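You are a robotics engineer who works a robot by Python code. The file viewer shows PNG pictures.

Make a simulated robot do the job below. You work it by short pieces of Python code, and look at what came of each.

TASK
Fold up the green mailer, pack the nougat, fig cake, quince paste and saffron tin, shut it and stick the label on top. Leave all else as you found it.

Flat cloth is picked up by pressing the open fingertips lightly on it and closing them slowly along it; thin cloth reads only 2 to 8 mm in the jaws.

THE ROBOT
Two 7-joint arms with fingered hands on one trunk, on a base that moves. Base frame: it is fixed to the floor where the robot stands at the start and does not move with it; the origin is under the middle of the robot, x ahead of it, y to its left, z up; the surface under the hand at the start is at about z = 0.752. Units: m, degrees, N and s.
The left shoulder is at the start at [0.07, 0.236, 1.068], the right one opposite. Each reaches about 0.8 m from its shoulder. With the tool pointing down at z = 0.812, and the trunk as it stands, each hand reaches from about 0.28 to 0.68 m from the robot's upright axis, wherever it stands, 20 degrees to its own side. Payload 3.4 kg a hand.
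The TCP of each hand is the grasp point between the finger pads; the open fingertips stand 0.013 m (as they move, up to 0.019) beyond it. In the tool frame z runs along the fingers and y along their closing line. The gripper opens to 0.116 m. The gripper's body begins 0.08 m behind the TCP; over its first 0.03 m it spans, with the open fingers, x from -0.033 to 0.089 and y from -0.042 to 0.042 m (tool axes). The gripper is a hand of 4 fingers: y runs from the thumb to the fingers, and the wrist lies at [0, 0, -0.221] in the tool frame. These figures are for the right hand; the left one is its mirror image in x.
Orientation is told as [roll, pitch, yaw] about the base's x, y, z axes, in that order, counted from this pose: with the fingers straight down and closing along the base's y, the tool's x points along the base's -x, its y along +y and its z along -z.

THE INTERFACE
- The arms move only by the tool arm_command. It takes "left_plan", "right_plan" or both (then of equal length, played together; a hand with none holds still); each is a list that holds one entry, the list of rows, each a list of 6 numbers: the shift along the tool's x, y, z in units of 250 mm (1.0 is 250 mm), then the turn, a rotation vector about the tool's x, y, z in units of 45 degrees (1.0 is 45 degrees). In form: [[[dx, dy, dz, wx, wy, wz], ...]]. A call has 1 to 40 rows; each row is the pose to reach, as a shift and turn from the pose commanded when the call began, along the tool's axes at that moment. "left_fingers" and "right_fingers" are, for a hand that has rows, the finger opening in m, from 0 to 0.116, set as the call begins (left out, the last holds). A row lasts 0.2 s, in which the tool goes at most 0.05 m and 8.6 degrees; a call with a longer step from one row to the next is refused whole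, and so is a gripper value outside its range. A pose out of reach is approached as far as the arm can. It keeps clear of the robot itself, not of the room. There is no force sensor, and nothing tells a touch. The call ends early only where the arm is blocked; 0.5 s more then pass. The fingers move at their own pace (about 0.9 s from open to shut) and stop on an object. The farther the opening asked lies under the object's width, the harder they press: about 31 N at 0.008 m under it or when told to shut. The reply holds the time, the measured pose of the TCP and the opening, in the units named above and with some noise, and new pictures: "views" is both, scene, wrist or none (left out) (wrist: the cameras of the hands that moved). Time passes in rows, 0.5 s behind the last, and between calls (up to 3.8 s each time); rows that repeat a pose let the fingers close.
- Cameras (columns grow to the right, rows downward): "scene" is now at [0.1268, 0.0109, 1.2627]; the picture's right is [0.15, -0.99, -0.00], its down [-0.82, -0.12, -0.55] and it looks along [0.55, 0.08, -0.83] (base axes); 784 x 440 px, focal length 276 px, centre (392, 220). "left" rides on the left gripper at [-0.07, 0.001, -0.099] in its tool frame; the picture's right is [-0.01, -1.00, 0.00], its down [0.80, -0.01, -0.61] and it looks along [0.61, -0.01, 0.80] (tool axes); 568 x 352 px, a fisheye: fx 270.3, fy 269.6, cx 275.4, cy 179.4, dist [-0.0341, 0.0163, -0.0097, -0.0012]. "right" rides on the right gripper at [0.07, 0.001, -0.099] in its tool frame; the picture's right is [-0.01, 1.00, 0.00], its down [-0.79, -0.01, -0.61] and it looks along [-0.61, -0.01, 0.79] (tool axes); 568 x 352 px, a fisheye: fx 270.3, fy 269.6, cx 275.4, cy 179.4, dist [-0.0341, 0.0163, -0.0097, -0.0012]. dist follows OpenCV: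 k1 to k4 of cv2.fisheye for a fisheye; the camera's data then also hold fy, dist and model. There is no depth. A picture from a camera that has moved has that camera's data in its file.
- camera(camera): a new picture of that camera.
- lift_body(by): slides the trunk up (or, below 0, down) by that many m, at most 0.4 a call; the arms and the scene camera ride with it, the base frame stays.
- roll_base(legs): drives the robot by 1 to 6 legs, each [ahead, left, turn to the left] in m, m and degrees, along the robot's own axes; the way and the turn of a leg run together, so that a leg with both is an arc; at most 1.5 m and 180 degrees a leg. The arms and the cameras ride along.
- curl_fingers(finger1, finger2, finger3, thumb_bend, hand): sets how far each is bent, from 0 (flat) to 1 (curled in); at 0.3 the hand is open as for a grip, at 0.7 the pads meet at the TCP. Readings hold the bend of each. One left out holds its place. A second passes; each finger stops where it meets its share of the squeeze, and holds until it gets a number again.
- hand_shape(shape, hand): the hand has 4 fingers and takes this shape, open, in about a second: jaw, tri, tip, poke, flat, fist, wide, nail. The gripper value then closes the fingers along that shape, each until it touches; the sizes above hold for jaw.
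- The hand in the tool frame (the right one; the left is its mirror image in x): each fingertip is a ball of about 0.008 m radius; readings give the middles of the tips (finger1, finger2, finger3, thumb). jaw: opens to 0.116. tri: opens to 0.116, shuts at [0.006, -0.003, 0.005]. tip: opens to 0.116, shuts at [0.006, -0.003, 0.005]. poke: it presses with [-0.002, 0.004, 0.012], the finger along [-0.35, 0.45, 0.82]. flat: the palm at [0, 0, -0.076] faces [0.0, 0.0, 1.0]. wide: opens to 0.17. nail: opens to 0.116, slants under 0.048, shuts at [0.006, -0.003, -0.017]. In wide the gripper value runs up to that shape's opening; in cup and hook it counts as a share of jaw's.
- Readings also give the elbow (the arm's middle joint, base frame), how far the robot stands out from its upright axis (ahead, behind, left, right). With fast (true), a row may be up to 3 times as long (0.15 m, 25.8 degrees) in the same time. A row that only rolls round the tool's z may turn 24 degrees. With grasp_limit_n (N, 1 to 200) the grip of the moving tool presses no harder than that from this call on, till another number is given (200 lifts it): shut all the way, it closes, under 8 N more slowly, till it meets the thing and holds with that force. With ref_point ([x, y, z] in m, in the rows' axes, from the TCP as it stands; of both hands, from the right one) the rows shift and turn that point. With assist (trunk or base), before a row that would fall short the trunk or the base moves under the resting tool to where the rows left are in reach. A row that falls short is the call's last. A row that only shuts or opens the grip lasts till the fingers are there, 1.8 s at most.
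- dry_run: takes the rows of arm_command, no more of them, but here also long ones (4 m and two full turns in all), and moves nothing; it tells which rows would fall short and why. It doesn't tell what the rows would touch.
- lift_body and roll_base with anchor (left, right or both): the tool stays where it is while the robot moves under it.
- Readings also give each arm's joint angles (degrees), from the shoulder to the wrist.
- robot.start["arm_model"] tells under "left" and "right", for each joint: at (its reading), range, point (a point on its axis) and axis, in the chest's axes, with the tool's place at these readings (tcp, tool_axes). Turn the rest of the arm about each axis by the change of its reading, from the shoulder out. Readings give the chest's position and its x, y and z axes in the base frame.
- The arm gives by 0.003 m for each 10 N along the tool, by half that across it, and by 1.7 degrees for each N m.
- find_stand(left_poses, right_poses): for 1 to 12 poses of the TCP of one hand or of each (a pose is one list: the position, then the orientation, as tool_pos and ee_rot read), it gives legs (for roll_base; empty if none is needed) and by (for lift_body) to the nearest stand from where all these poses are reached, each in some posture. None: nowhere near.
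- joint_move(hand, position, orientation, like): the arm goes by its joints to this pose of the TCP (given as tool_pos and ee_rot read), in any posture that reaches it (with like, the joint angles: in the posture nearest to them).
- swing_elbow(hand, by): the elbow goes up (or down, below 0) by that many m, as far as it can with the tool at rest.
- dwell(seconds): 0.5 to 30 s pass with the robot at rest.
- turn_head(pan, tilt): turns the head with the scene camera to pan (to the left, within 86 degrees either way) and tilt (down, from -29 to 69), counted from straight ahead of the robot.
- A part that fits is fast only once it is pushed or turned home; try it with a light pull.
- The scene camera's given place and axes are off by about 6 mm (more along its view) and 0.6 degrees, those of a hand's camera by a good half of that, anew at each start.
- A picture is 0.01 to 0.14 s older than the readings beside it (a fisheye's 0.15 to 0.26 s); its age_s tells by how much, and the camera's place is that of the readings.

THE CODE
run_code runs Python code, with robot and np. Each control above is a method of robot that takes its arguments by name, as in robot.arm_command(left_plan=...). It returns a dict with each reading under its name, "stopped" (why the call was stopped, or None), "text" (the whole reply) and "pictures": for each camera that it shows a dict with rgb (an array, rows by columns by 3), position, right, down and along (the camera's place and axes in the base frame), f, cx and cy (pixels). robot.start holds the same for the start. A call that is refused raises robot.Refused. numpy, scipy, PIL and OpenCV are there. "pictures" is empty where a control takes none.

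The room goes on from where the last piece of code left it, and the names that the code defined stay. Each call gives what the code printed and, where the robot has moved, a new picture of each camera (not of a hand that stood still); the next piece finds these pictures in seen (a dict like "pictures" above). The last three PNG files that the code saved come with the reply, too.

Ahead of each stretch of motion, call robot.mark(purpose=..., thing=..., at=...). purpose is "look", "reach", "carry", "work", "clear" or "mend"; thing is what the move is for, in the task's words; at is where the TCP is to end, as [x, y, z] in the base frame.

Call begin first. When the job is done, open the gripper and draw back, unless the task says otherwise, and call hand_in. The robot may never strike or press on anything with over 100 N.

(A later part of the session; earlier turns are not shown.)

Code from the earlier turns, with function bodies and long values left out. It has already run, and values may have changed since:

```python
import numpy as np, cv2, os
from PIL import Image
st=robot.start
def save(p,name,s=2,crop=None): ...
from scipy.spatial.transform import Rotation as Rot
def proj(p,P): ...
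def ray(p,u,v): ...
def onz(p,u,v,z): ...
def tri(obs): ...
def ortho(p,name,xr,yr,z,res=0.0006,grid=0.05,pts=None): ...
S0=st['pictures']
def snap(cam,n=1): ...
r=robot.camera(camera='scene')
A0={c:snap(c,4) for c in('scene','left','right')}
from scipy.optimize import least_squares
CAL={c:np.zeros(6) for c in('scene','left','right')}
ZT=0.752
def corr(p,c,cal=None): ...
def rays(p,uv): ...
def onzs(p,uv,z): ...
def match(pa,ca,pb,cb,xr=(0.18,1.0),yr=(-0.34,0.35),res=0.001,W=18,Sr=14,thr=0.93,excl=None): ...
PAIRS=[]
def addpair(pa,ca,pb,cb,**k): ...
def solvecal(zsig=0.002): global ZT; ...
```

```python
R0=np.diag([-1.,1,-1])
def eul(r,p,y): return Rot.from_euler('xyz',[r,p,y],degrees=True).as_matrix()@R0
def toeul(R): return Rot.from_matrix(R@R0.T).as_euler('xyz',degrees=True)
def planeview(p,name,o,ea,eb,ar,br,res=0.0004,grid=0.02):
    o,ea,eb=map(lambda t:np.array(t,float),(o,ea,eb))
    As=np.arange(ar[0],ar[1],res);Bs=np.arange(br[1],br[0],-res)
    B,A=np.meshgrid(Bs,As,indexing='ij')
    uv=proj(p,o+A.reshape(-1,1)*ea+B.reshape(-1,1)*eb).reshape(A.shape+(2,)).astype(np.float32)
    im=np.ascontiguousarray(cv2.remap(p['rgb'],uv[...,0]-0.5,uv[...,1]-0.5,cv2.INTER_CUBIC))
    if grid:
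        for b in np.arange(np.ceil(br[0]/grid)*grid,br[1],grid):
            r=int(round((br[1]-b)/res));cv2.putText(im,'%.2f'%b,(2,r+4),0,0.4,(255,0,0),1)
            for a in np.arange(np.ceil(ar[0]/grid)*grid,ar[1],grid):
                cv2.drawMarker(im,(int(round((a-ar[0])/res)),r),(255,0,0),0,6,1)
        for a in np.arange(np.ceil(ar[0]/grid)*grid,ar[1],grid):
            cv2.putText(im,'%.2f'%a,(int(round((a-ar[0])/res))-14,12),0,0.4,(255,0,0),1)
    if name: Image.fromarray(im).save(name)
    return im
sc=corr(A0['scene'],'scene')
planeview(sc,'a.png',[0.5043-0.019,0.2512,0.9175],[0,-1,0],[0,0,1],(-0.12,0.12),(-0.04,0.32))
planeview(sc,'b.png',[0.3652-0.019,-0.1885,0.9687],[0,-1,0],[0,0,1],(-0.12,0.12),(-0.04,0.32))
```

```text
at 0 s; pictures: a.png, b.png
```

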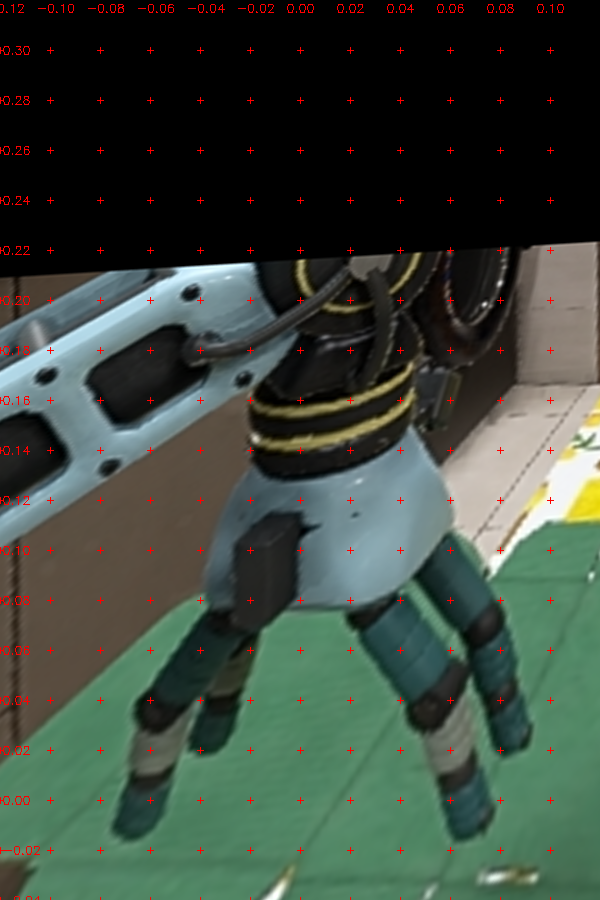

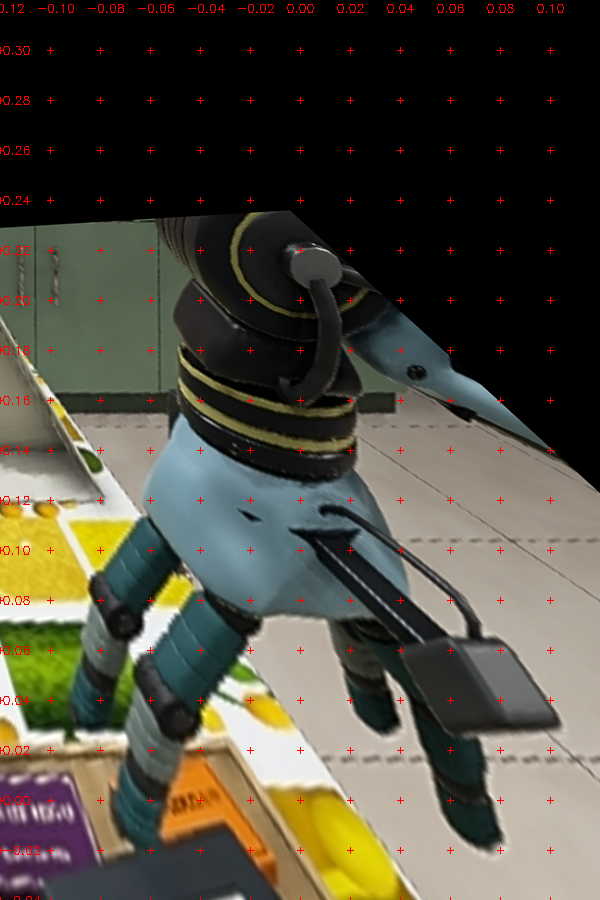

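```python
AM=st['arm_model']
def fk(h,q,full=False):
    m=AM[h];R=np.eye(3);t=np.zeros(3);pts=[];axs=[]
    for i in range(7):
        a=np.array(m['axis'][i]);a=a/np.linalg.norm(a);p=np.array(m['point'][i])
        pts.append(R@p+t);axs.append(R@a)
        Ri=Rot.from_rotvec(a*np.radians(q[i]-m['at'][i])).as_matrix()
        t=t+R@(p-Ri@p);R=R@Ri
    P=R@np.array(m['tcp'])+t;Rt=R@np.array(m['tool_axes']).T
    return (P,Rt,np.array(pts),np.array(axs)) if full else (P,Rt)
def chest(x,y,hd=0,z=1.0678):
    Rc=Rot.from_euler('z',hd,degrees=True).as_matrix()
    return np.array([x,y,z])+Rc@[0.004,0,0],Rc
def ik(h,P,R,ch,q0,it=80):
    c,Rc=ch;P=Rc.T@(np.array(P)-c);R=Rc.T@R
    rg=np.array(AM[h]['range']);q=np.array(q0,float);mid=rg.mean(1);half=(rg[:,1]-rg[:,0])/2
    for k in range(it):
        p,Rt,pts,axs=fk(h,q,True)
        e=np.concatenate([P-p,0.3*Rot.from_matrix(R@Rt.T).as_rotvec()])
        J=np.vstack([np.cross(axs,p-pts).T,0.3*axs.T])
        Jp=J.T@np.linalg.inv(J@J.T+1e-4*np.eye(6))
        s=(q-mid)/half;g=-0.15*s**7 if k<it-10 else 0*s
        dq=Jp@e+(np.eye(7)-Jp@J)@g
        n=np.abs(dq).max()
        if n>0.25:dq*=0.25/n
        q=np.clip(q+np.degrees(dq),rg[:,0]+1,rg[:,1]-1)
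        if np.linalg.norm(e)<2e-4 and n<2e-3: break
    p,Rt,pts,axs=fk(h,q,True)
    return q,np.linalg.norm(P-p),np.degrees(Rot.from_matrix(R@Rt.T).magnitude()),(pts@Rc.T+c)
def axes(z,x=None,y=None):
    z=np.array(z,float);z/=np.linalg.norm(z)
    if x is not None:
        x=np.array(x,float);x=x-z*(x@z);x/=np.linalg.norm(x);y=np.cross(z,x)
    else:
        y=np.array(y,float);y=y-z*(y@z);y/=np.linalg.norm(y);x=np.cross(y,z)
    return np.stack([x,y,z],1)
def camax(h,z,cam): # tool pointing along z, hand camera on the side cam
    return axes(z,x=np.array(cam,float)*(1 if h=='right' else -1))
def rot(ax,deg):
    ax=np.array(ax,float);return Rot.from_rotvec(ax/np.linalg.norm(ax)*np.radians(deg)).as_matrix()
X,Y,Z=np.eye(3)
def chain(h,poses,ch,q0,n=6,pr=True):
    q=np.array(q0,float);prev=None
    for P,R in poses:
        P=np.array(P,float)
        if prev is None:
            p,Rt=fk(h,q);prev=(ch[1]@p+ch[0],ch[1]@Rt)
        w=Rot.from_matrix(prev[1].T@R).as_rotvec()
        for s in np.linspace(0,1,n+1)[1:]:
            q,ep,er,pts=ik(h,prev[0]+s*(P-prev[0]),prev[1]@Rot.from_rotvec(s*w).as_matrix(),ch,q,40)
        prev=(P,R)
        if pr: print(np.round(P,3),np.round(q),'err %.3f %.1f'%(ep,er),'elbow',np.round(pts[3],2))
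    return q
qL=st['left_joint angles'];qR=st['right_joint angles']
ch0=chest(-0.0016,0.0006)
Rt=rot(Y,-22)@R0
print('drag');q=chain('left',[([0.70,0.185,0.772],Rt),([0.60,0.25,0.772],rot(Z,-45)@Rt),([0.5,0.295,0.772],rot(Z,-90)@Rt),([0.33,0.295,0.772],rot(Z,-90)@Rt)],ch0,qL)
ch1=chest(-0.13,0.26)
up=camax('left',-Y,Z)
print('fold');q=chain('left',[([0.3,0.5,0.85],up),([0.21,0.39,0.754],rot(Y,-90)@up),([0.253,0.39,0.8],up),([0.27,0.39,0.79],rot(Y,30)@up),([0.45,0.39,0.754],rot(Y,90)@up),([0.407,0.39,0.8],up),([0.39,0.39,0.79],rot(Y,-30)@up),([0.33,0.54,0.72],up),([0.33,0.40,0.92],camax('left',[0,-1,-1],Z)),([0.33,0.39,0.79],camax('left',-Z,-Y))],ch1,q)
```

```text
drag
[0.7   0.185 0.772] [  82.   17.  -93.   43. -102.   61.  -60.] err 0.000 0.0 elbow [0.34 0.29 1.03]
[0.6   0.25  0.772] [  78.   50.  -88.   78.  -89.   60. -109.] err 0.000 0.0 elbow [0.26 0.43 1.03]
[0.5   0.295 0.772] [  65.   62.  -73.   86.  -80.   76. -161.] err 0.000 0.0 elbow [0.21 0.47 1.01]
[0.33  0.295 0.772] [  55.   96.  -75.  127.  -79.   62. -155.] err 0.000 0.0 elbow [0.07 0.51 1.07]
fold
[0.3  0.5  0.85] [  10.   26.   14.   81.  -65.  107. -171.] err 0.000 0.8 elbow [0.01 0.62 0.83]
[0.21  0.39  0.754] [  -9.   -1.   21.   96.  -88.  111. -171.] err 0.001 101.0 elbow [-0.07  0.5   0.79]
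[0.253 0.39  0.8  ] [  -3.   10.   12.   97.  -78.  100. -171.] err 0.000 3.4 elbow [-0.05  0.55  0.8 ]
[0.27 0.39 0.79] [  -1.   21.    1.   91.  -68.   91. -149.] err 0.000 0.0 elbow [-0.03  0.6   0.81]
[0.45  0.39  0.754] [  51.   16.  -34.   17.  -54.   95. -115.] err 0.027 0.9 elbow [0.16 0.56 0.92]
[0.407 0.39  0.8  ] [  34.   11.    5.   49.  -85.  101. -171.] err 0.000 15.4 elbow [0.11 0.55 0.86]
[0.39 0.39 0.79] [  29.    9.    9.   54.  -88.  102. -171.] err 0.000 44.5 elbow [0.1  0.54 0.85]
[0.33 0.54 0.72] [  39.   27.    2.   14.  -84.  114. -171.] err 0.005 43.2 elbow [0.12 0.62 0.9 ]
[0.33 0.4  0.92] [  46.   52.  -33.  106.  -76.   85. -137.] err 0.000 0.0 elbow [0.09 0.7  0.96]
[0.33 0.39 0.79] [  86.   39.  -95.  102.  -95.   83. -116.] err 0.000 0.0 elbow [0.17 0.65 1.05]
at 0 s; pictures: none, as the robot has not moved
```

```python
from scipy.interpolate import PchipInterpolator
from scipy.spatial.transform import Slerp
LAST=dict(st)
CMD={h:(np.array(st[h+'_tool_pos']),eul(*st[h+'_ee_rot'])) for h in('left','right')}
def mpose(h,r=None):
    r=r or LAST;return np.array(r[h+'_tool_pos']),eul(*r[h+'_ee_rot'])
def sync(h): CMD[h]=mpose(h)
def dense(h,wps,rnd=0.02,start=None):
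    W=[start or CMD[h]]+[(np.array(p,float),R) for p,R in wps]
    Ps=[W[0][0]];Qs=[Rot.from_matrix(W[0][1]).as_quat()]
    for (p0,Ra),(p1,Rb) in zip(W[:-1],W[1:]):
        w=Rot.from_matrix(Ra.T@Rb).as_rotvec();L=max(np.linalg.norm(p1-p0),0.3*np.linalg.norm(w))
        n=max(1,int(np.ceil(L/0.001)))
        s=np.arange(1,n+1)/n
        Ps+=list(p0+s[:,None]*(p1-p0));Qs+=list((Rot.from_matrix(Ra)*Rot.from_rotvec(s[:,None]*w)).as_quat())
    Ps=np.array(Ps);Qs=np.array(Qs)
    for i in range(1,len(Qs)):
        if Qs[i]@Qs[i-1]<0:Qs[i]*=-1
    k=int(rnd/0.001)
    if k>0:
        P2=Ps.copy();Q2=Qs.copy();N=len(Ps)
        for i in range(N):
            m=min(k,i,N-1-i);P2[i]=Ps[i-m:i+m+1].mean(0);Q2[i]=Qs[i-m:i+m+1].mean(0)
        Ps,Qs=P2,Q2
    return Ps,Rot.from_quat(Qs)
def timed(D,v=0.04,w=7.5,n=None,vend=None):
    Ps,Rs=D
    dp=np.linalg.norm(np.diff(Ps,axis=0),axis=1);da=np.degrees((Rs[:-1].inv()*Rs[1:]).magnitude())
    c=np.maximum(dp/v,da/w)+1e-9;s=np.concatenate([[0],np.cumsum(c)]);S=s[-1];m=s[:-1]+c/2
    sp=np.minimum(1,np.minimum(np.sqrt(m/1.0)+0.05,np.sqrt((S-m)/1.3)+0.05))
    if vend:
        rem=np.cumsum(dp[::-1])[::-1];sp=np.minimum(sp,np.maximum(vend[1],vend[1]+(rem-vend[0])*0.5)/v)
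    t=np.concatenate([[0],np.cumsum(c/sp)]);N=n or max(1,int(np.ceil(t[-1])))
    f=np.interp(np.arange(1,N+1)/N*t[-1],t,np.arange(len(t)))
    P=np.stack([np.interp(f,np.arange(len(t)),Ps[:,i]) for i in range(3)],1)
    R=Slerp(np.arange(len(t)),Rs)(np.clip(f,0,len(t)-1)).as_matrix()
    return list(zip(P,R))
def torows(h,seq):
    p0,Ra=CMD[h]
    return [[float(a) for a in np.concatenate([Ra.T@(p-p0)/0.25,np.degrees(Rot.from_matrix(Ra.T@R).as_rotvec())/45])] for p,R in seq]
def report(r,hs=('left','right')):
    for h in hs:
        p,R=mpose(h,r)
        print(h,'at',p,r[h+'_ee_rot'],'err mm',np.round((p-CMD[h][0])*1e3,1),'deg %.1f'%np.degrees(Rot.from_matrix(R@CMD[h][1].T).magnitude()),'w',r[h+'_gripper_width'],'q',r[h+'_joint angles'])
    if r['stopped']: print('STOPPED',r['stopped'])
def play(seqs,fingers=None,quiet=False,**kw):
    global LAST
    N=len(next(iter(seqs.values())));i=0;nc=int(np.ceil(N/40));step=int(np.ceil(N/nc))
    while i<N:
        a={h+'_plan':[torows(h,s[i:i+step])] for h,s in seqs.items()}
        if i==0 and fingers:
            for h,f in fingers.items():a[h+'_fingers']=f
        r=robot.arm_command(**a,**kw);LAST=r
        for h,s in seqs.items():CMD[h]=s[i:i+step][-1]
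        i+=step
        if r['stopped']:
            print(r['text'][:600]);break
    if not quiet: report(r,list(seqs))
    return r
def plan(left=None,right=None,v=0.04,w=7.5,rnd=0.02,vend=None,hold=0):
    D={h:dense(h,wp,rnd) for h,wp in(('left',left),('right',right)) if wp}
    N=max(len(timed(d,v,w,None,vend)) for d in D.values())
    S={h:timed(d,v,w,N,vend) for h,d in D.items()}
    return {h:s+[s[-1]]*hold for h,s in S.items()}
def go(left=None,right=None,lf=None,rf=None,v=0.04,w=7.5,rnd=0.02,vend=None,hold=0,**kw):
    f={h:x for h,x in(('left',lf),('right',rf)) if x is not None}
    return play(plan(left,right,v,w,rnd,vend,hold),f,**kw)
def dry(left=None,right=None,**k):
    S=plan(left,right,**k);N=len(next(iter(S.values())))
    idx=np.unique(np.linspace(0,N-1,min(N,40)).astype(int))
    r=robot.dry_run(**{h+'_plan':[torows(h,[s[i] for i in idx])] for h,s in S.items()})
    print(N,'rows:',r['text'][:700])
def mark(pu,th,at): robot.mark(purpose=pu,thing=th,at=[float(round(a,4)) for a in at])
dry(left=[([0.57,0.185,0.80],R0),([0.57,0.185,0.765],R0),([0.31,0.19,0.765],R0)])
mark('reach','green mailer',[0.57,0.185,0.766])
r=go(left=[([0.57,0.185,0.82],R0),([0.57,0.185,0.7655],R0)],lf=0.10,vend=(0.012,0.006))
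print(r['text'])
```

```text
13 rows: every row is in reach
left fingertips at the last pose, as now bent (base frame): [[0.33, 0.256, 0.76], [0.292, 0.256, 0.76], [0.292, 0.124, 0.76], [0.33, 0.124, 0.76]]
left at [0.5711 0.1852 0.7661] [-0.1, 0.2, 0.0] err mm [1.1 0.2 0.6] deg 0.2 w 0.0996 q [70.0, 29.3, -71.8, 69.1, -109.1, 91.1, -53.1]
clock: 2.4
left_tool_pos: [0.5711, 0.1852, 0.7661]
left_ee_rot: [-0.1, 0.2, 0.0]
left_gripper_width: 0.0996
left_shape: jaw
left_bend: [0.35, 0.35, 0.36, 0.36]
left_fingertips: [[-0.019, 0.0571, 0.0042], [0.0189, 0.0581, 0.0037], [0.0188, -0.0579, 0.0043], [-0.0185, -0.0576, 0.0049]]
left_joint angles: [70.0, 29.3, -71.8, 69.1, -109.1, 91.1, -53.1]
left_elbow: [0.3108, 0.3429, 0.9894]
right_tool_pos: [0.3652, -0.1889, 0.9688]
right_ee_rot: [0.0, 0.1, 0.0]
right_gripper_width: 0.116
right_shape: jaw
right_bend: [0.3, 0.3, 0.3, 0.3]
right_fingertips: [[0.0191, 0.0663, 0.0051], [-0.0188, 0.0657, 0.005], [-0.0186, -0.0665, 0.0049], [0.0189, -0.0666, 0.0051]]
right_joint angles: [80.9, 53.1, -56.0, 124.7, -78.8, 114.9, 162.5]
right_elbow: [0.2531, -0.4383, 1.055]
left joints allow a turn about the tool's z of: [120.0, -230.0]
trunk travel left (down, up): [-0.575, 0.365]
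robot x, y, heading: [-0.0016, 0.0006, -0.0]
stands out: [0.667, 0.263, 0.419, 0.512]
chest position: [0.0029, 0.0003, 1.0711]
chest axes: [[1.0, 0.0, -0.0029], [0.0, 1.0, 0.0003], [0.0029, -0.0003, 1.0]]
head pan, tilt: [8.5, 56.2]
at 2 s; pictures: scene, left
```

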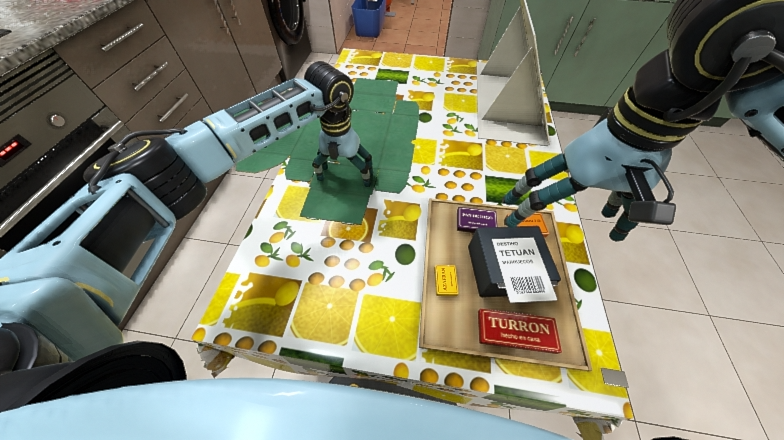

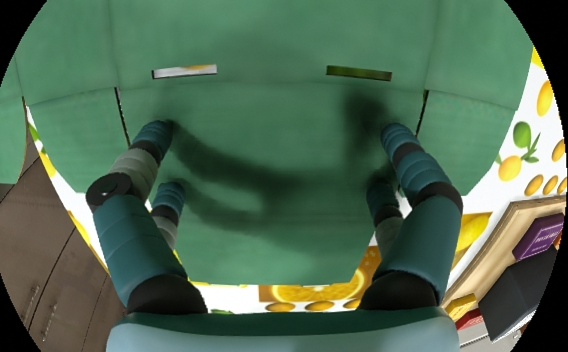

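```python
A1={c:snap(c,3) for c in('left',)}
ortho(corr(A1['left'],'left'),'a.png',(0.50,0.67),(0.0,0.38),0.7538,0.00028,0.02)
mark('carry','green mailer',[0.31,0.187,0.7638])
r=go(left=[([0.57,0.185,0.7638],R0),([0.31,0.187,0.7638],R0)],v=0.025,rnd=0)
print(r['left_fingertips'],r['left_bend'])
A2={c:snap(c,3) for c in('left','scene')}
ortho(corr(A2['scene'],'scene'),'b.png',(0.12,0.80),(-0.1,0.62),0.7538,0.0006)
```

```text
left at [0.3117 0.1865 0.7654] [-0.1, 0.0, 0.0] err mm [ 1.7 -0.5  1.6] deg 0.1 w 0.1003 q [54.0, 63.5, -72.8, 138.8, -111.9, 91.3, -17.4]
[[-0.0193, 0.0575, 0.0053], [0.0184, 0.0589, 0.0046], [0.0188, -0.0579, 0.0043], [-0.0185, -0.0576, 0.0049]] [0.35, 0.35, 0.36, 0.36]
at 6 s; pictures: scene, left, a.png, b.png
```

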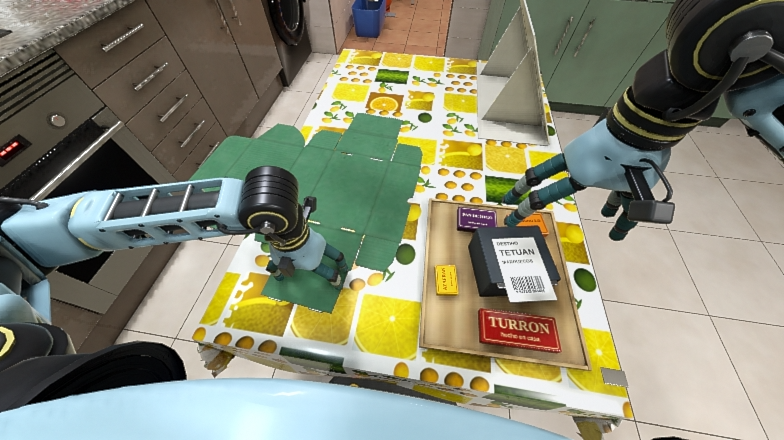

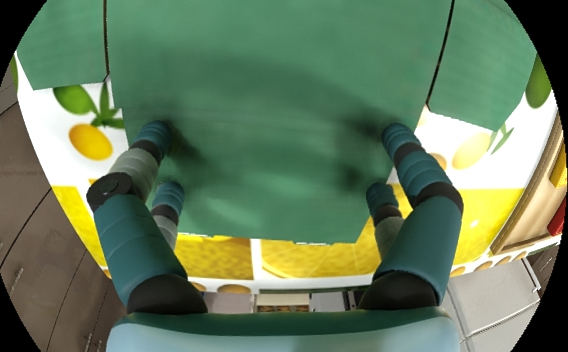

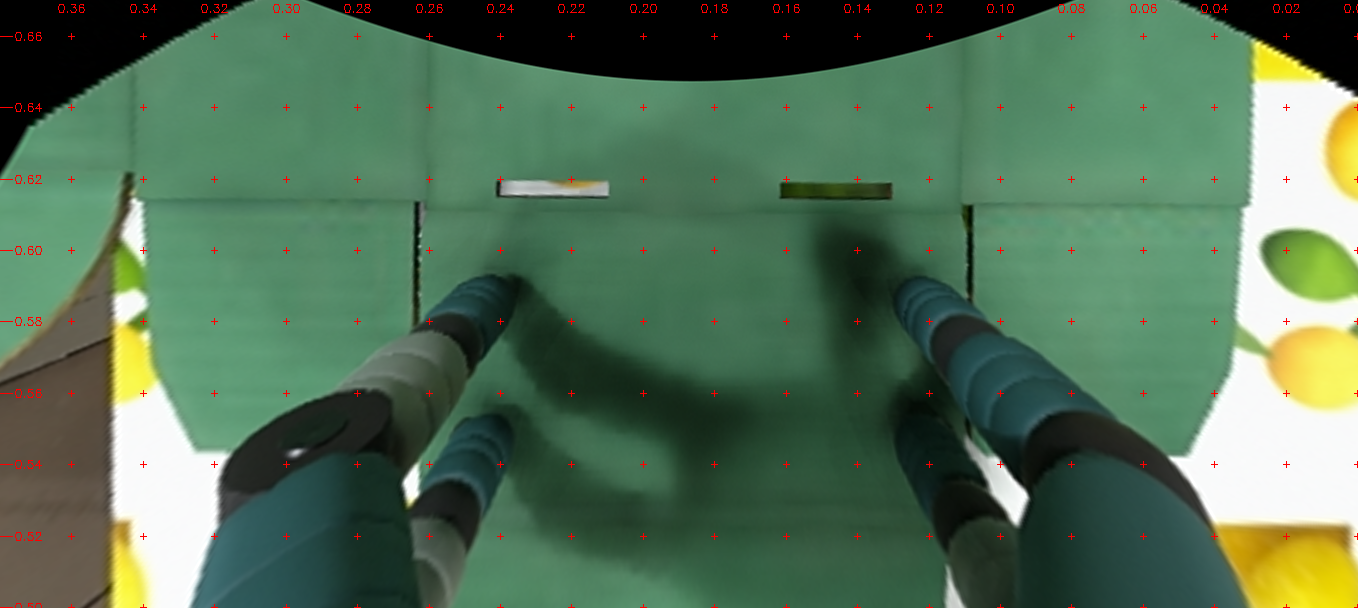

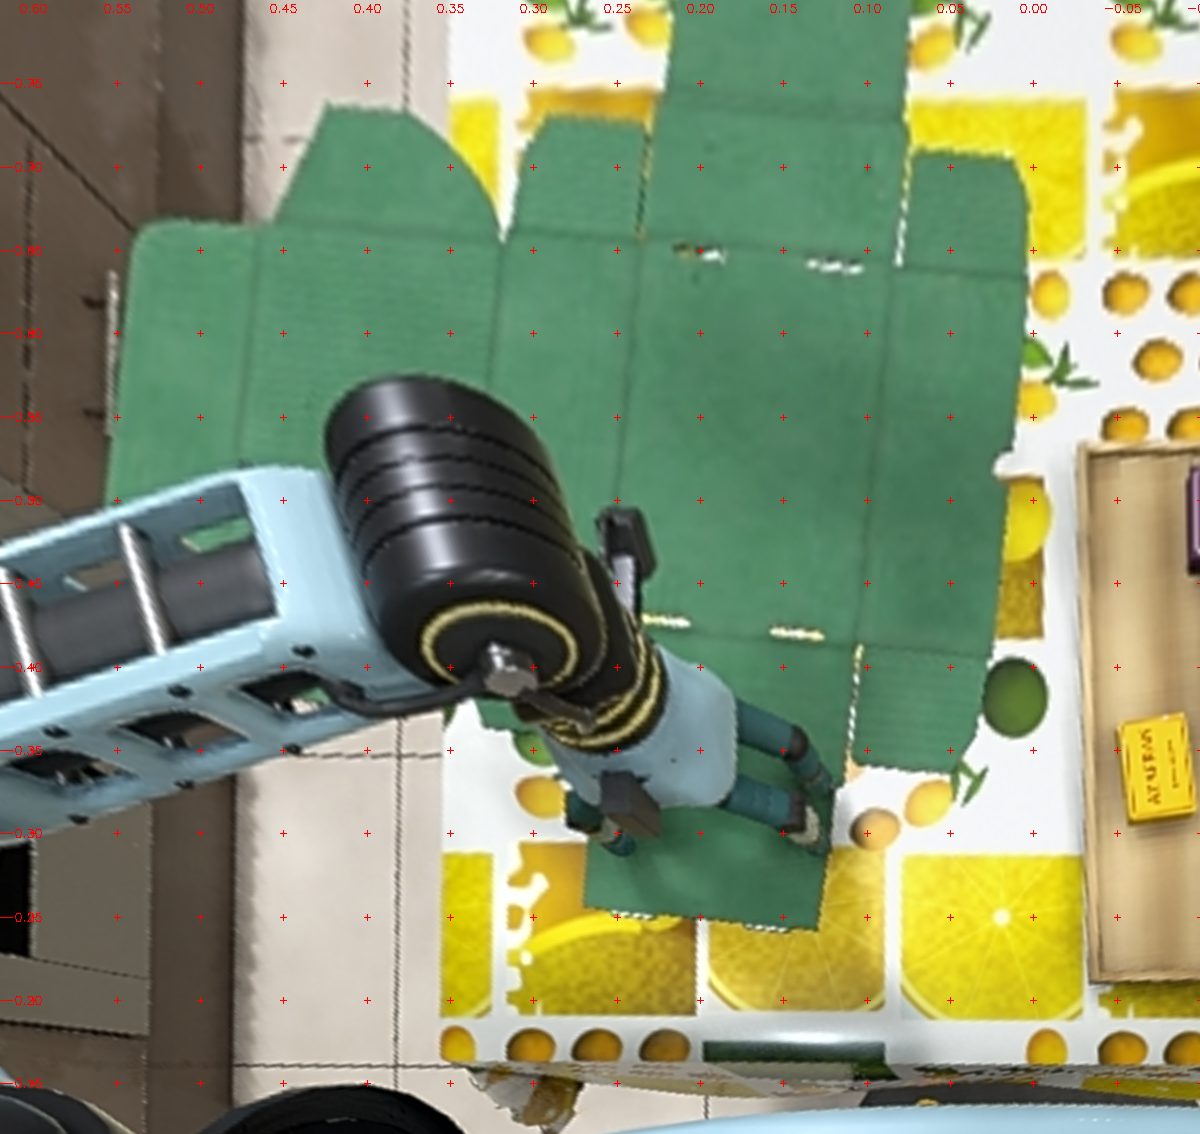

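```python
mark('carry','green mailer',[0.21,0.187,0.762])
r=go(left=[([0.31,0.187,0.7618],R0)],rnd=0)
r=robot.roll_base(legs=[[-0.10,0,0]]);LAST=r
print(r['robot x, y, heading'],r['left_tool_pos'],r['left_ee_rot'],r['stopped'],r['left_fingertips'])
A3={c:snap(c,3) for c in('left','scene')}
ortho(corr(A3['scene'],'scene'),'b.png',(0.05,0.80),(-0.1,0.62),0.7538,0.0006)
```

```text
left at [0.3117 0.1867 0.7653] [0.0, -0.1, 0.0] err mm [ 1.7 -0.3  3.5] deg 0.1 w 0.0998 q [53.9, 63.6, -72.9, 138.8, -112.1, 91.2, -17.5]
[-0.097, -0.0034, 0.1] [0.2116, 0.1884, 0.7653] [0.0, 0.0, 0.0] None [[-0.0184, 0.0579, 0.0038], [0.0191, 0.0581, 0.0037], [0.0188, -0.0579, 0.0043], [-0.018, -0.058, 0.0038]]
at 8 s; pictures: scene, right, left, b.png
```

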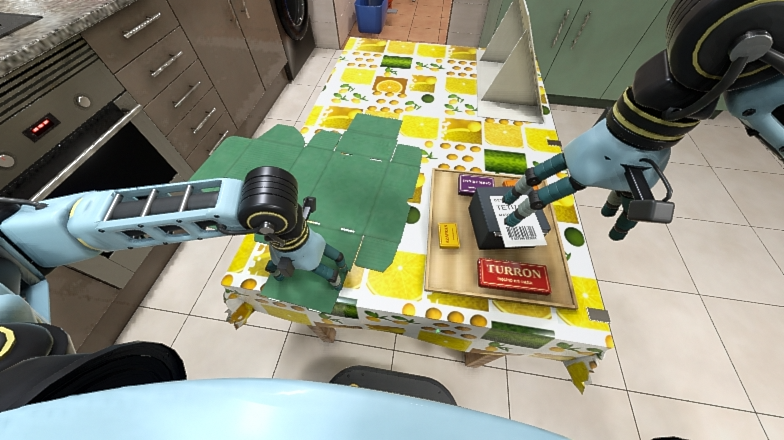

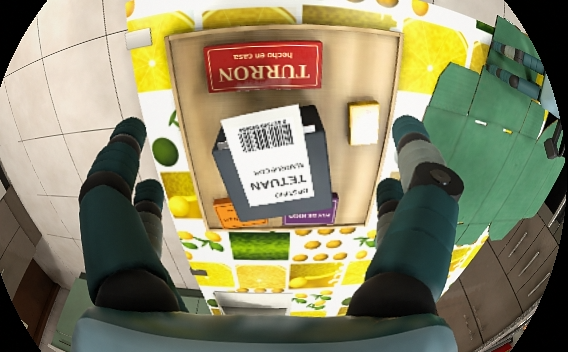

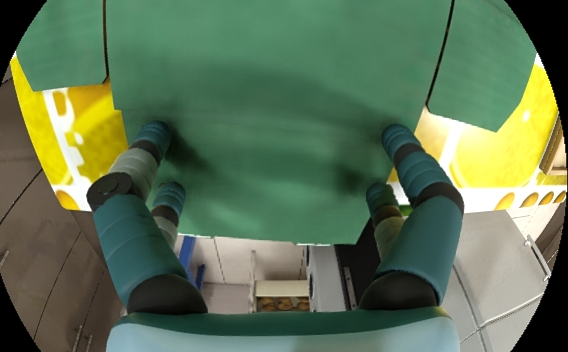

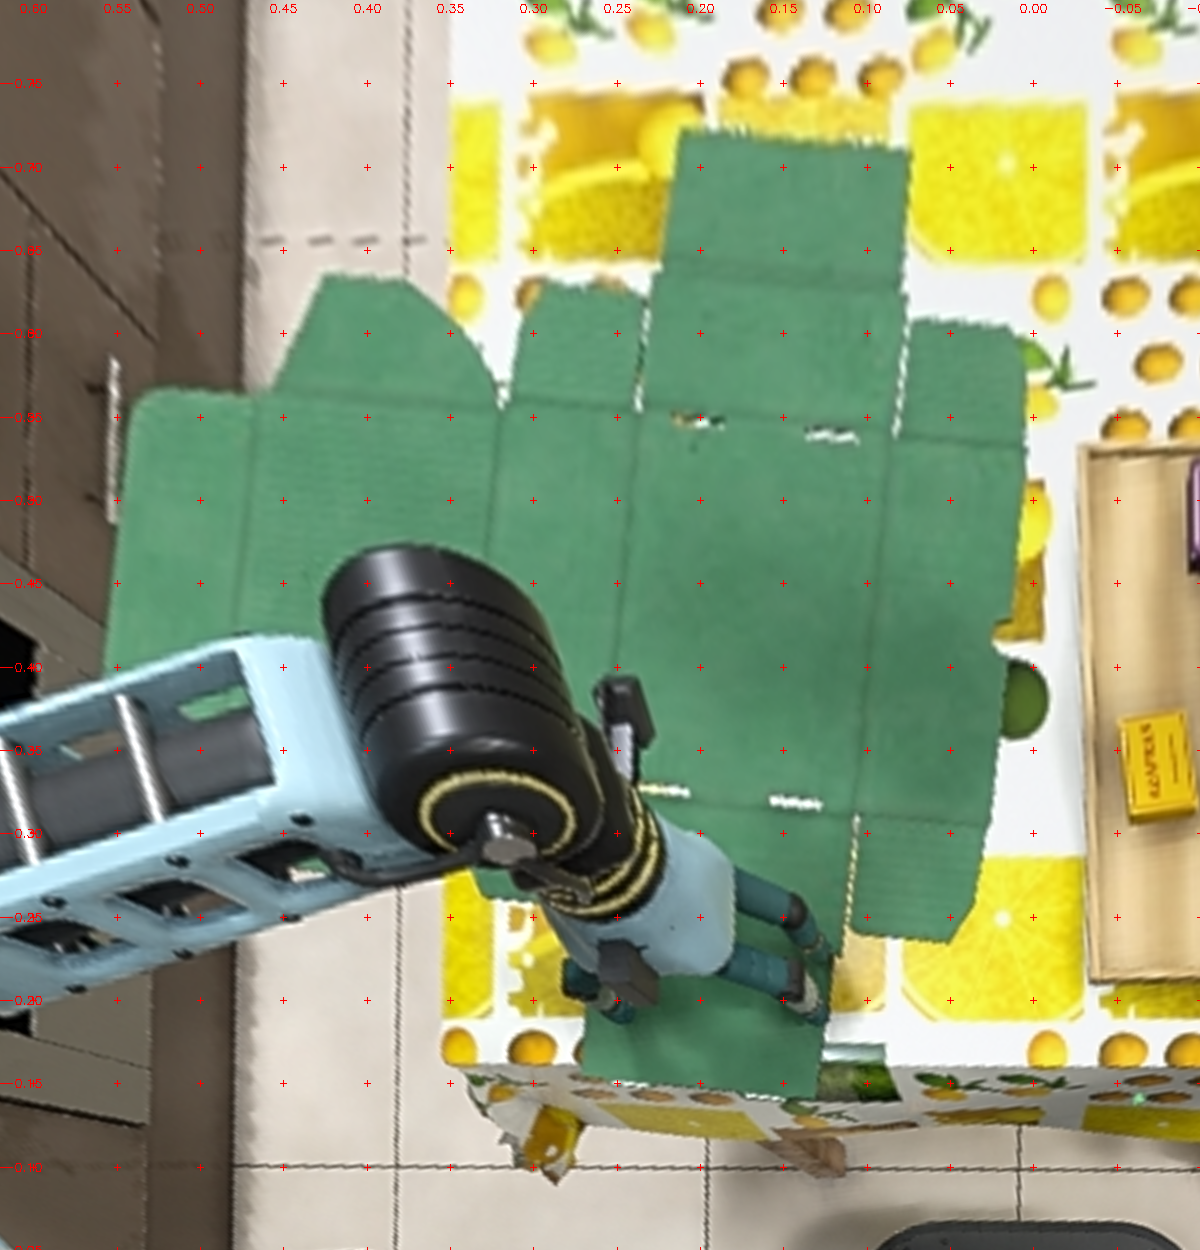

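```python
DIM=dict(a=0.1135,b=0.076,Hf=0.081,Hb=0.083,ae=0.111,E=0.070,Ho=0.083,br=0.007,Hi=0.080,L=0.150,al=0.103,D=0.074,T=0.076,at=0.099)
ZB=0.7535
def T4(R=np.eye(3),t=(0,0,0)):
    M=np.eye(4);M[:3,:3]=R;M[:3,3]=t;return M
# each panel frame: x away from its hinge, y along the hinge, z = inner face normal.  N = end at -u (later left), F = end at +u (later right)
def child(Mp,o,dirdeg,ang): return Mp@T4(rot(Z,dirdeg),(o[0],o[1],0))@T4(rot(Y,-ang))
def boxmodel(B):
    d=DIM;g=lambda k:B.get(k,0.0)
    M=T4(rot(Z,B['yaw'])@rot(Y,g('pitch'))@rot(X,g('roll')),(B['x'],B['y'],B.get('z',ZB)));P={}
    rect=lambda l,h:[(0,-h),(l,-h),(l,h),(0,h)]
    P['base']=(M,[(-d['a'],-d['b']),(d['a'],-d['b']),(d['a'],d['b']),(-d['a'],d['b'])])
    Mf=child(M,(0,-d['b']),-90,g('front'));P['front']=(Mf,rect(d['Hf'],d['ae']))
    Mb=child(M,(0,d['b']),90,g('back'));P['back']=(Mb,rect(d['Hb'],d['ae']))
    ear=[(0,0.003),(d['E'],0.003),(d['E'],0.065),(0.044,0.0775),(0,0.079)]
    for nm,Mw,s in(('efF',Mf,1),('efN',Mf,-1),('ebN',Mb,1),('ebF',Mb,-1)):
        P[nm]=(child(Mw,(0,s*d['ae']),90*s,g(nm)),[(x,-s*y) for x,y in ear])
    Ml=child(Mb,(d['Hb'],0),0,g('lid'));P['lid']=(Ml,rect(d['L'],d['al']))
    dust=[(0,0.002),(0.026,0.013),(0.05,0.034),(d['D'],0.064),(d['D'],0.116),(0,0.139)]
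    for nm,s in(('dN',1),('dF',-1)):
        P[nm]=(child(Ml,(0,s*d['al']),90*s,g(nm)),[(x,-s*y) for x,y in dust])
    t=d['T'];w=d['at']
    P['tuck']=(child(Ml,(d['L'],0),0,g('tuck')),[(0,-w),(t-0.016,-w),(t-0.005,-w+0.005),(t,-w+0.016),(t,w-0.016),(t-0.005,w-0.005),(t-0.016,w),(0,w)])
    for e,s in(('N',-1),('F',1)):
        Mo=child(M,(s*d['a'],0),0 if s>0 else 180,g('o'+e));P['o'+e]=(Mo,rect(d['Ho'],0.077))
        Mr=child(Mo,(d['Ho'],0),0,g('r'+e));P['r'+e]=(Mr,rect(d['br'],0.072))
        P['i'+e]=(child(Mr,(d['br'],0),0,g('i'+e)),[(0,-0.072),(d['Hi'],-0.070),(d['Hi'],0.070),(0,0.072)])
    return P
def corners(pan):
    M,poly=pan;return np.array([M@[x,y,0,1] for x,y in poly])[:,:3]
def overlay(p,B,name,s=3,crop=None,only=None,extra=None,pad=25):
    P=boxmodel(B);H,W=p['rgb'].shape[:2]
    if crop is None:
        uv=proj(p,np.vstack([corners(v) for v in P.values()]));uv=uv[uv[:,0]>-5e3]
        crop=(int(max(0,uv[:,0].min()-pad)),int(max(0,uv[:,1].min()-pad)),int(min(W,uv[:,0].max()+pad)),int(min(H,uv[:,1].max()+pad)))
    im=np.ascontiguousarray(cv2.resize(p['rgb'][crop[1]:crop[3],crop[0]:crop[2]],None,fx=s,fy=s,interpolation=cv2.INTER_CUBIC))
    for k,pan in P.items():
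        if only is not None and k not in only: continue
        C=corners(pan)
        for a,b in zip(C,np.roll(C,-1,0)):
            n=max(2,int(np.linalg.norm(b-a)/0.004))
            for u,v in (proj(p,a+np.linspace(0,1,n)[:,None]*(b-a))-crop[:2])*s:
                if -1e3<u<5e3 and -1e3<v<5e3: cv2.circle(im,(int(u),int(v)),1,(255,0,255),-1)
    if extra is not None:
        for u,v in (proj(p,extra)-crop[:2])*s:
            if -1e3<u<5e3: cv2.circle(im,(int(u),int(v)),4,(255,0,0),1)
    Image.fromarray(im).save(name);return crop
def handpts(h,w,side=None):
    S=[];sg=1 if h=='right' else -1
    for sy in(1,-1):
        tip=np.array([w/2+0.008,0.005]);b=np.array([0.026,-0.082]);L1=0.052;L2=0.041+0.004*min(1,w/0.116)
        d=tip-b;D=np.linalg.norm(d);a=(L1**2-L2**2+D**2)/(2*D);hh=np.sqrt(max(L1**2-a*a,0));e=d/D
        kn=b+a*e+hh*np.array([e[1],-e[0]])
        for sx in(1,-1):
            for s in np.linspace(0,1,6): q=b+s*(kn-b);S.append((sx*0.019,sy*q[0],q[1],0.011,'prox'))
            for s in np.linspace(0.2,1,5): q=kn+s*(tip-kn);S.append((sx*0.019,sy*q[0],q[1],0.0100-0.002*s,'tip' if s==1 else 'mid'))
    for z in(-0.088,-0.10,-0.115):
        for x in(-0.021,0,0.021):
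            for y in(-0.03,-0.01,0.01,0.03): S.append((x,y,z,0.012,'palm'))
    for z in(-0.135,-0.155,-0.175): S.append((0,0,z,0.037,'cuff'))
    S.append((0,0,-0.221,0.058,'wrist'))
    for x in(0.045,0.06,0.077):
        for y in((-0.012,0.012) if x>0.07 else (0,)):
            for z in(-0.095,-0.112): S.append((sg*x,y,z,0.012,'cam'))
    S.append((-sg*0.042,0,-0.1,0.012,'knob')) if h=='left' else None
    return np.array([s[:3] for s in S]),np.array([s[3] for s in S]),[s[4] for s in S]
def dpanel(pan,W):
    M,poly=pan;q=(W-M[:3,3])@M[:3,:3];poly=np.array(poly);e=np.roll(poly,-1,0)-poly
    rel=q[:,None,:2]-poly[None];t=np.clip((rel*e).sum(-1)/(e*e).sum(-1),0,1)
    de=np.linalg.norm(rel-t[...,None]*e,axis=-1).min(1);cr=e[None,:,0]*rel[...,1]-e[None,:,1]*rel[...,0]
    ins=(cr>=0).all(1)|(cr<=0).all(1)
    return np.hypot(np.where(ins,0,de),q[:,2]+0.001)-0.001
def dbox(W,c,half,yaw=0):
    q=np.abs((W-c)@rot(Z,yaw))-half;return np.linalg.norm(np.maximum(q,0),axis=1)+np.minimum(q.max(1),0)
OBST={'table':([0.68,0,0.672],[0.52,0.355,0.08],0),'tray':([0.373,-0.165,0.76],[0.162,0.14,0.01],0)}
def clear(h,pose,w,B,thr=0.008,other=None):
    pts,rad,nm=handpts(h,w);W=pose[0]+pts@pose[1].T;out=[]
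    ds={k:dbox(W,np.array(c),np.array(hf),yw)-rad for k,(c,hf,yw) in OBST.items()}
    if B: ds.update({k:dpanel(pan,W)-rad for k,pan in boxmodel(B).items()})
    if other:
        p2,r2,_=handpts(other[0],other[2]);W2=other[1][0]+p2@other[1][1].T
        ds['hand']=(np.linalg.norm(W[:,None]-W2[None],axis=-1)-r2[None]).min(1)-rad
    for k,d in ds.items():
        i=d.argmin()
        if d[i]<thr: out.append('%s:%s %.0f'%(k,nm[i],d[i]*1e3))
    return out
B=dict(x=0.433,y=0.170,yaw=-5.5)
sync('left');sync('right')
mark('clear','green mailer',[0.24,0.25,0.88])
r=go(left=[([0.212,0.19,0.80],R0),([0.25,0.25,0.88],rot(Y,-20)@R0)],lf=0.10)
mark('reach','green mailer',[0.26,0.49,0.88])
r=robot.roll_base(legs=[[0.005,0.243,0]]);LAST=r;sync('left');sync('right');print(r['robot x, y, heading'],r['chest position']);report(r)
A4={c:snap(c,3) for c in('left','scene','right')}
overlay(corr(A4['scene'],'scene'),B,'a.png',4)
```

```text
left at [0.2234 0.2061 0.8217] [0.1, -5.4, 0.1] err mm [-26.6 -43.9 -58.3] deg 14.6 w 0.1013 q [59.1, 69.7, -65.7, 144.1, -105.4, 93.7, -18.8]
[-0.0967, 0.2453, 0.2] [-0.0935, 0.2443, 1.0707]
left at [0.2275 0.4533 0.8218] [0.0, -5.5, 0.4] err mm [0. 0. 0.] deg 0.0 w 0.1013 q [59.1, 69.7, -65.7, 144.0, -105.4, 93.6, -18.8]
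right at [0.2714 0.0585 0.9691] [0.0, 0.1, 0.4] err mm [0. 0. 0.] deg 0.0 w 0.116 q [80.9, 53.0, -56.1, 124.5, -78.9, 114.9, 162.4]
at 12 s; pictures: scene, right, left, a.png
```

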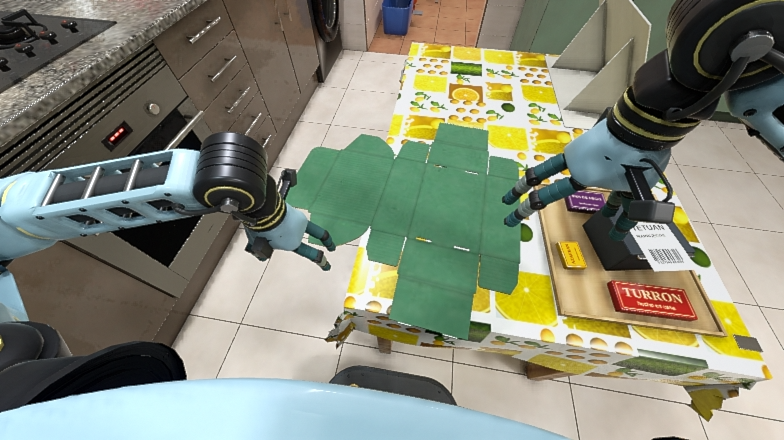

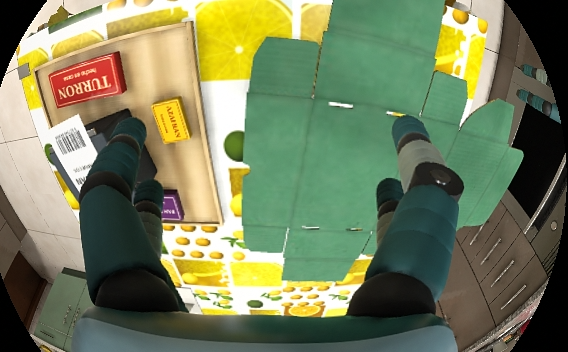

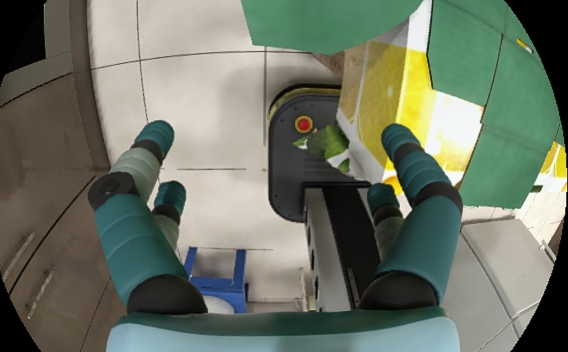

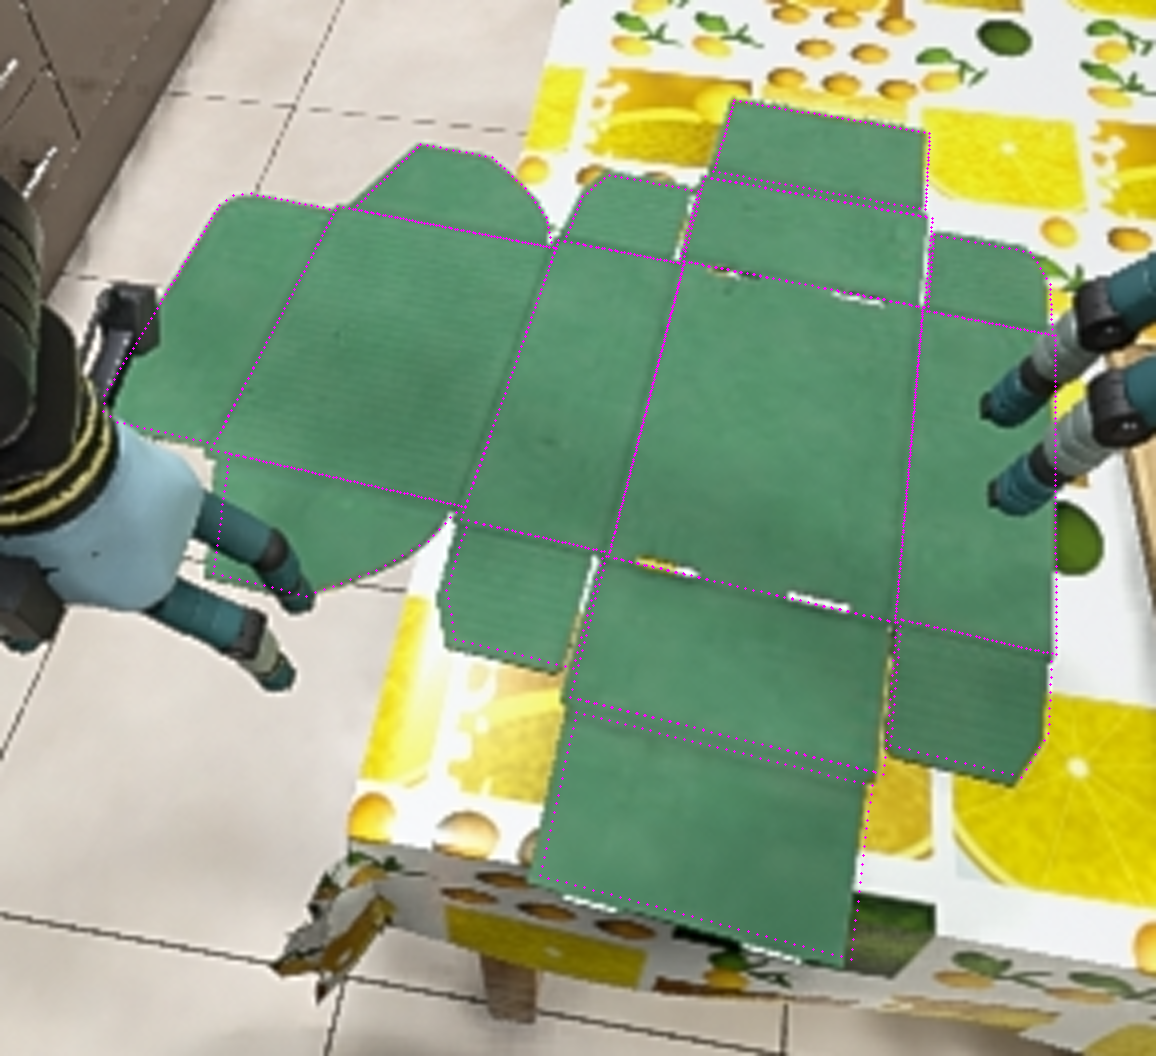

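```python
for a,ca,b,cb in((A4['scene'],'scene',A4['right'],'right'),(A4['scene'],'scene',A0['scene'],'scene'),(A4['right'],'right',A0['left'],'left'),(A4['scene'],'scene',A0['left'],'left'),(A3['scene'],'scene',A4['right'],'right'),(A2['left'],'left',A0['scene'],'scene'),(A3['left'],'left',A0['scene'],'scene'),(A4['left'],'left',A0['scene'],'scene'),(A0['right'],'right',A4['right'],'right'),(A2['left'],'left',A0['left'],'left')):
    addpair(a,ca,b,cb,thr=0.9)
solvecal(0.0004)
def curch():
    return np.array(LAST['chest position']),np.array(LAST['chest axes']).T
def paddle(h,M,r_,s_,zdir,tilt=8,n=0.0):
    # flat side of the shut hand on the outer face of the panel frame M; zdir: in-plane pointing direction (x,y)
    zd=np.array([zdir[0],zdir[1],0.]);zd/=np.linalg.norm(zd)
    R=camax(h,np.cos(np.radians(tilt))*zd+np.sin(np.radians(tilt))*Z,-Z)
    tip=np.array([r_,s_,-0.0098-n]);sg=1 if h=='right' else -1
    P=tip-R@np.array([-sg*0.019,0,0.005])
    return M[:3,:3]@P+M[:3,3],M[:3,:3]@R
def backpad(B,th,r_,n=0):
    return paddle('left',boxmodel({**B,'back':th})['back'][0],r_,0.082,(-np.sin(np.radians(12)),-np.cos(np.radians(12))),n=n)
def holdpose(B,u,v,lean,press,yawoff=0):
    Rb=rot(Z,B['yaw']);R=Rb@rot(X,lean)@eul(0,0,90+yawoff)
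    tip=np.array([B['x'],B['y'],0.7535+0.008-press])+Rb@[u,v,0]
    return tip-R@np.array([0.019,0,0.0045]),R
HR=holdpose(B,0.03,-0.012,38,0.003)
print(clear('right',HR,0.09,{**B,'back':120,'lid':5},0.02))
arc=[(th,np.interp(th,[0,20,60,120],[0.16,0.15,0.115,0.11])) for th in range(0,125,10)]
for th,r_ in arc[::2]: print(th,clear('left',backpad(B,th,r_),0.0,{**B,'back':th},0.012,('right',HR,0.09)))
P0,Rp=backpad(B,0,0.16,0.012);print(P0,toeul(Rp))
Rmid=camax('left',[1,-0.3,-0.8],Y)
LW=[([0.27,0.53,0.83],Rmid),([0.30,0.555,0.74],camax('left',[1,-0.22,0.05],[0,0.35,-1])),([0.31,0.53,P0[2]],Rp),(P0,Rp)]
q=chain('left',LW+[backpad(B,th,r_) for th,r_ in arc[3::3]],curch(),LAST['left_joint angles'])
RW=[(HR[0]+[0,0,0.05],HR[1]),HR]
q=chain('right',RW,curch(),LAST['right_joint angles'])
S=plan(left=LW,right=RW)
for i,p in enumerate(S['left']): 
    c=clear('left',p,0.0,B,0.012)
    if c:print(i,c)
dry(left=LW+[backpad(B,th,r_) for th,r_ in arc],right=RW)
```

```text
scene right 76 shift mm [2.6 2.5 0. ] [1.4 0.7 0. ]
scene scene 40 shift mm [ 1.3 -0.9  0. ] [0.5 0.6 0. ]
right left few 3
scene left few 2
scene right 84 shift mm [2.9 4.1 0. ] [1.1 0.9 0. ]
left scene few 1
left scene few 1
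left scene few 0
right right 37 shift mm [1.3 3.7 0. ] [1.1 0.7 0. ]
left left few 1
scene [ 3.6  3.3 -4.8] [ 0.12  0.5  -0.46]
left [ 0.4 -1.2 -8.2] [-0.17  0.15  0.24]
right [ 1.8 -0.4 -4.9] [0.26 0.22 0.14]
ZT 0.7519684059019061 rms 0.7614845447315283
['table:tip -2', 'base:tip -3', 'tuck:wrist 11']
0 ['lid:tip -0', 'dN:knob -3']
20 ['lid:tip -0', 'dN:knob -3']
40 ['lid:tip -0', 'dN:knob -3']
60 ['back:mid 8', 'ebN:prox 8', 'lid:tip -0', 'dN:knob 1']
80 ['back:mid 7', 'ebN:prox 7', 'lid:tip -0', 'dN:mid 2']
100 ['back:mid 6', 'ebN:prox 6', 'lid:tip -0', 'dN:mid 2']
120 ['back:mid 5', 'ebN:prox 5', 'lid:tip -0', 'dN:mid 2']
[0.37179684 0.4134666  0.71218904] [180.   82.  -17.5]
[0.27 0.53 0.83] [  92.  125. -125.  143. -147.   28.   43.] err 0.097 10.8 elbow [-0.17  0.72  1.05]
[0.3   0.555 0.74 ] [ 20.  77. -92. 110. -93. -71.  41.] err 0.000 0.0 elbow [-0.    0.74  0.99]
[0.31  0.53  0.712] [  14.   67.  -85.   97. -102.  -71.   66.] err 0.000 0.0 elbow [0.01 0.72 0.94]
[0.372 0.413 0.712] [ 19.  50. -81.  95. -95. -61.  51.] err 0.000 0.0 elbow [0.04 0.67 0.88]
[0.37  0.39  0.799] [ 21.  61. -75. 121. -74. -50.   0.] err 0.000 0.0 elbow [0.03 0.71 0.93]
[0.364 0.336 0.839] [ 28.  55. -77. 132. -47. -56. -55.] err 0.000 0.0 elbow [0.06 0.69 0.92]
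[0.359 0.283 0.866] [ 37.  40. -81. 134. -32. -75. -99.] err 0.000 0.0 elbow [0.11 0.64 0.89]
[0.354 0.224 0.864] [  44.   20.  -87.  123.  -30.  -93. -130.] err 0.000 0.0 elbow [0.16 0.55 0.88]
[0.463 0.167 0.824] [ 76.  39. -82.  79. -71.  61.  37.] err 0.000 0.0 elbow [ 0.2  -0.14  1.02]
[0.463 0.167 0.774] [ 71.  38. -82.  76. -72.  58.  33.] err 0.000 0.0 elbow [ 0.2  -0.13  1.  ]
27 ['lid:tip 12', 'dN:tip 12']
28 ['lid:tip 12', 'dN:knob 8']
29 ['lid:tip 12', 'dN:knob 3']
46 rows: left hand would fall short: row 2, 3, 4, 5, 6, 7, 8, 9, 10, 11, 12, 13, 14, 15 (row 2: joint 4 at its end (1 is at the shoulder); short by 0.006 m and 7.0 degrees; another posture of the arm reaches the last pose; with assist the robot looks for a place from which the rows are in reach)
left fingertips at the last pose, as now bent (base frame): [[0.353, 0.267, 0.823], [0.345, 0.235, 0.805], [0.363, 0.176, 0.903], [0.372, 0.208, 0.92]]
right fingertips at the last pose, as now bent (base frame): [[0.395, 0.161, 0.758], [0.398, 0.191, 0.781], [0.53, 0.178, 0.781], [0.527, 0.149, 0.758]]
at 12 s; pictures: scene
```

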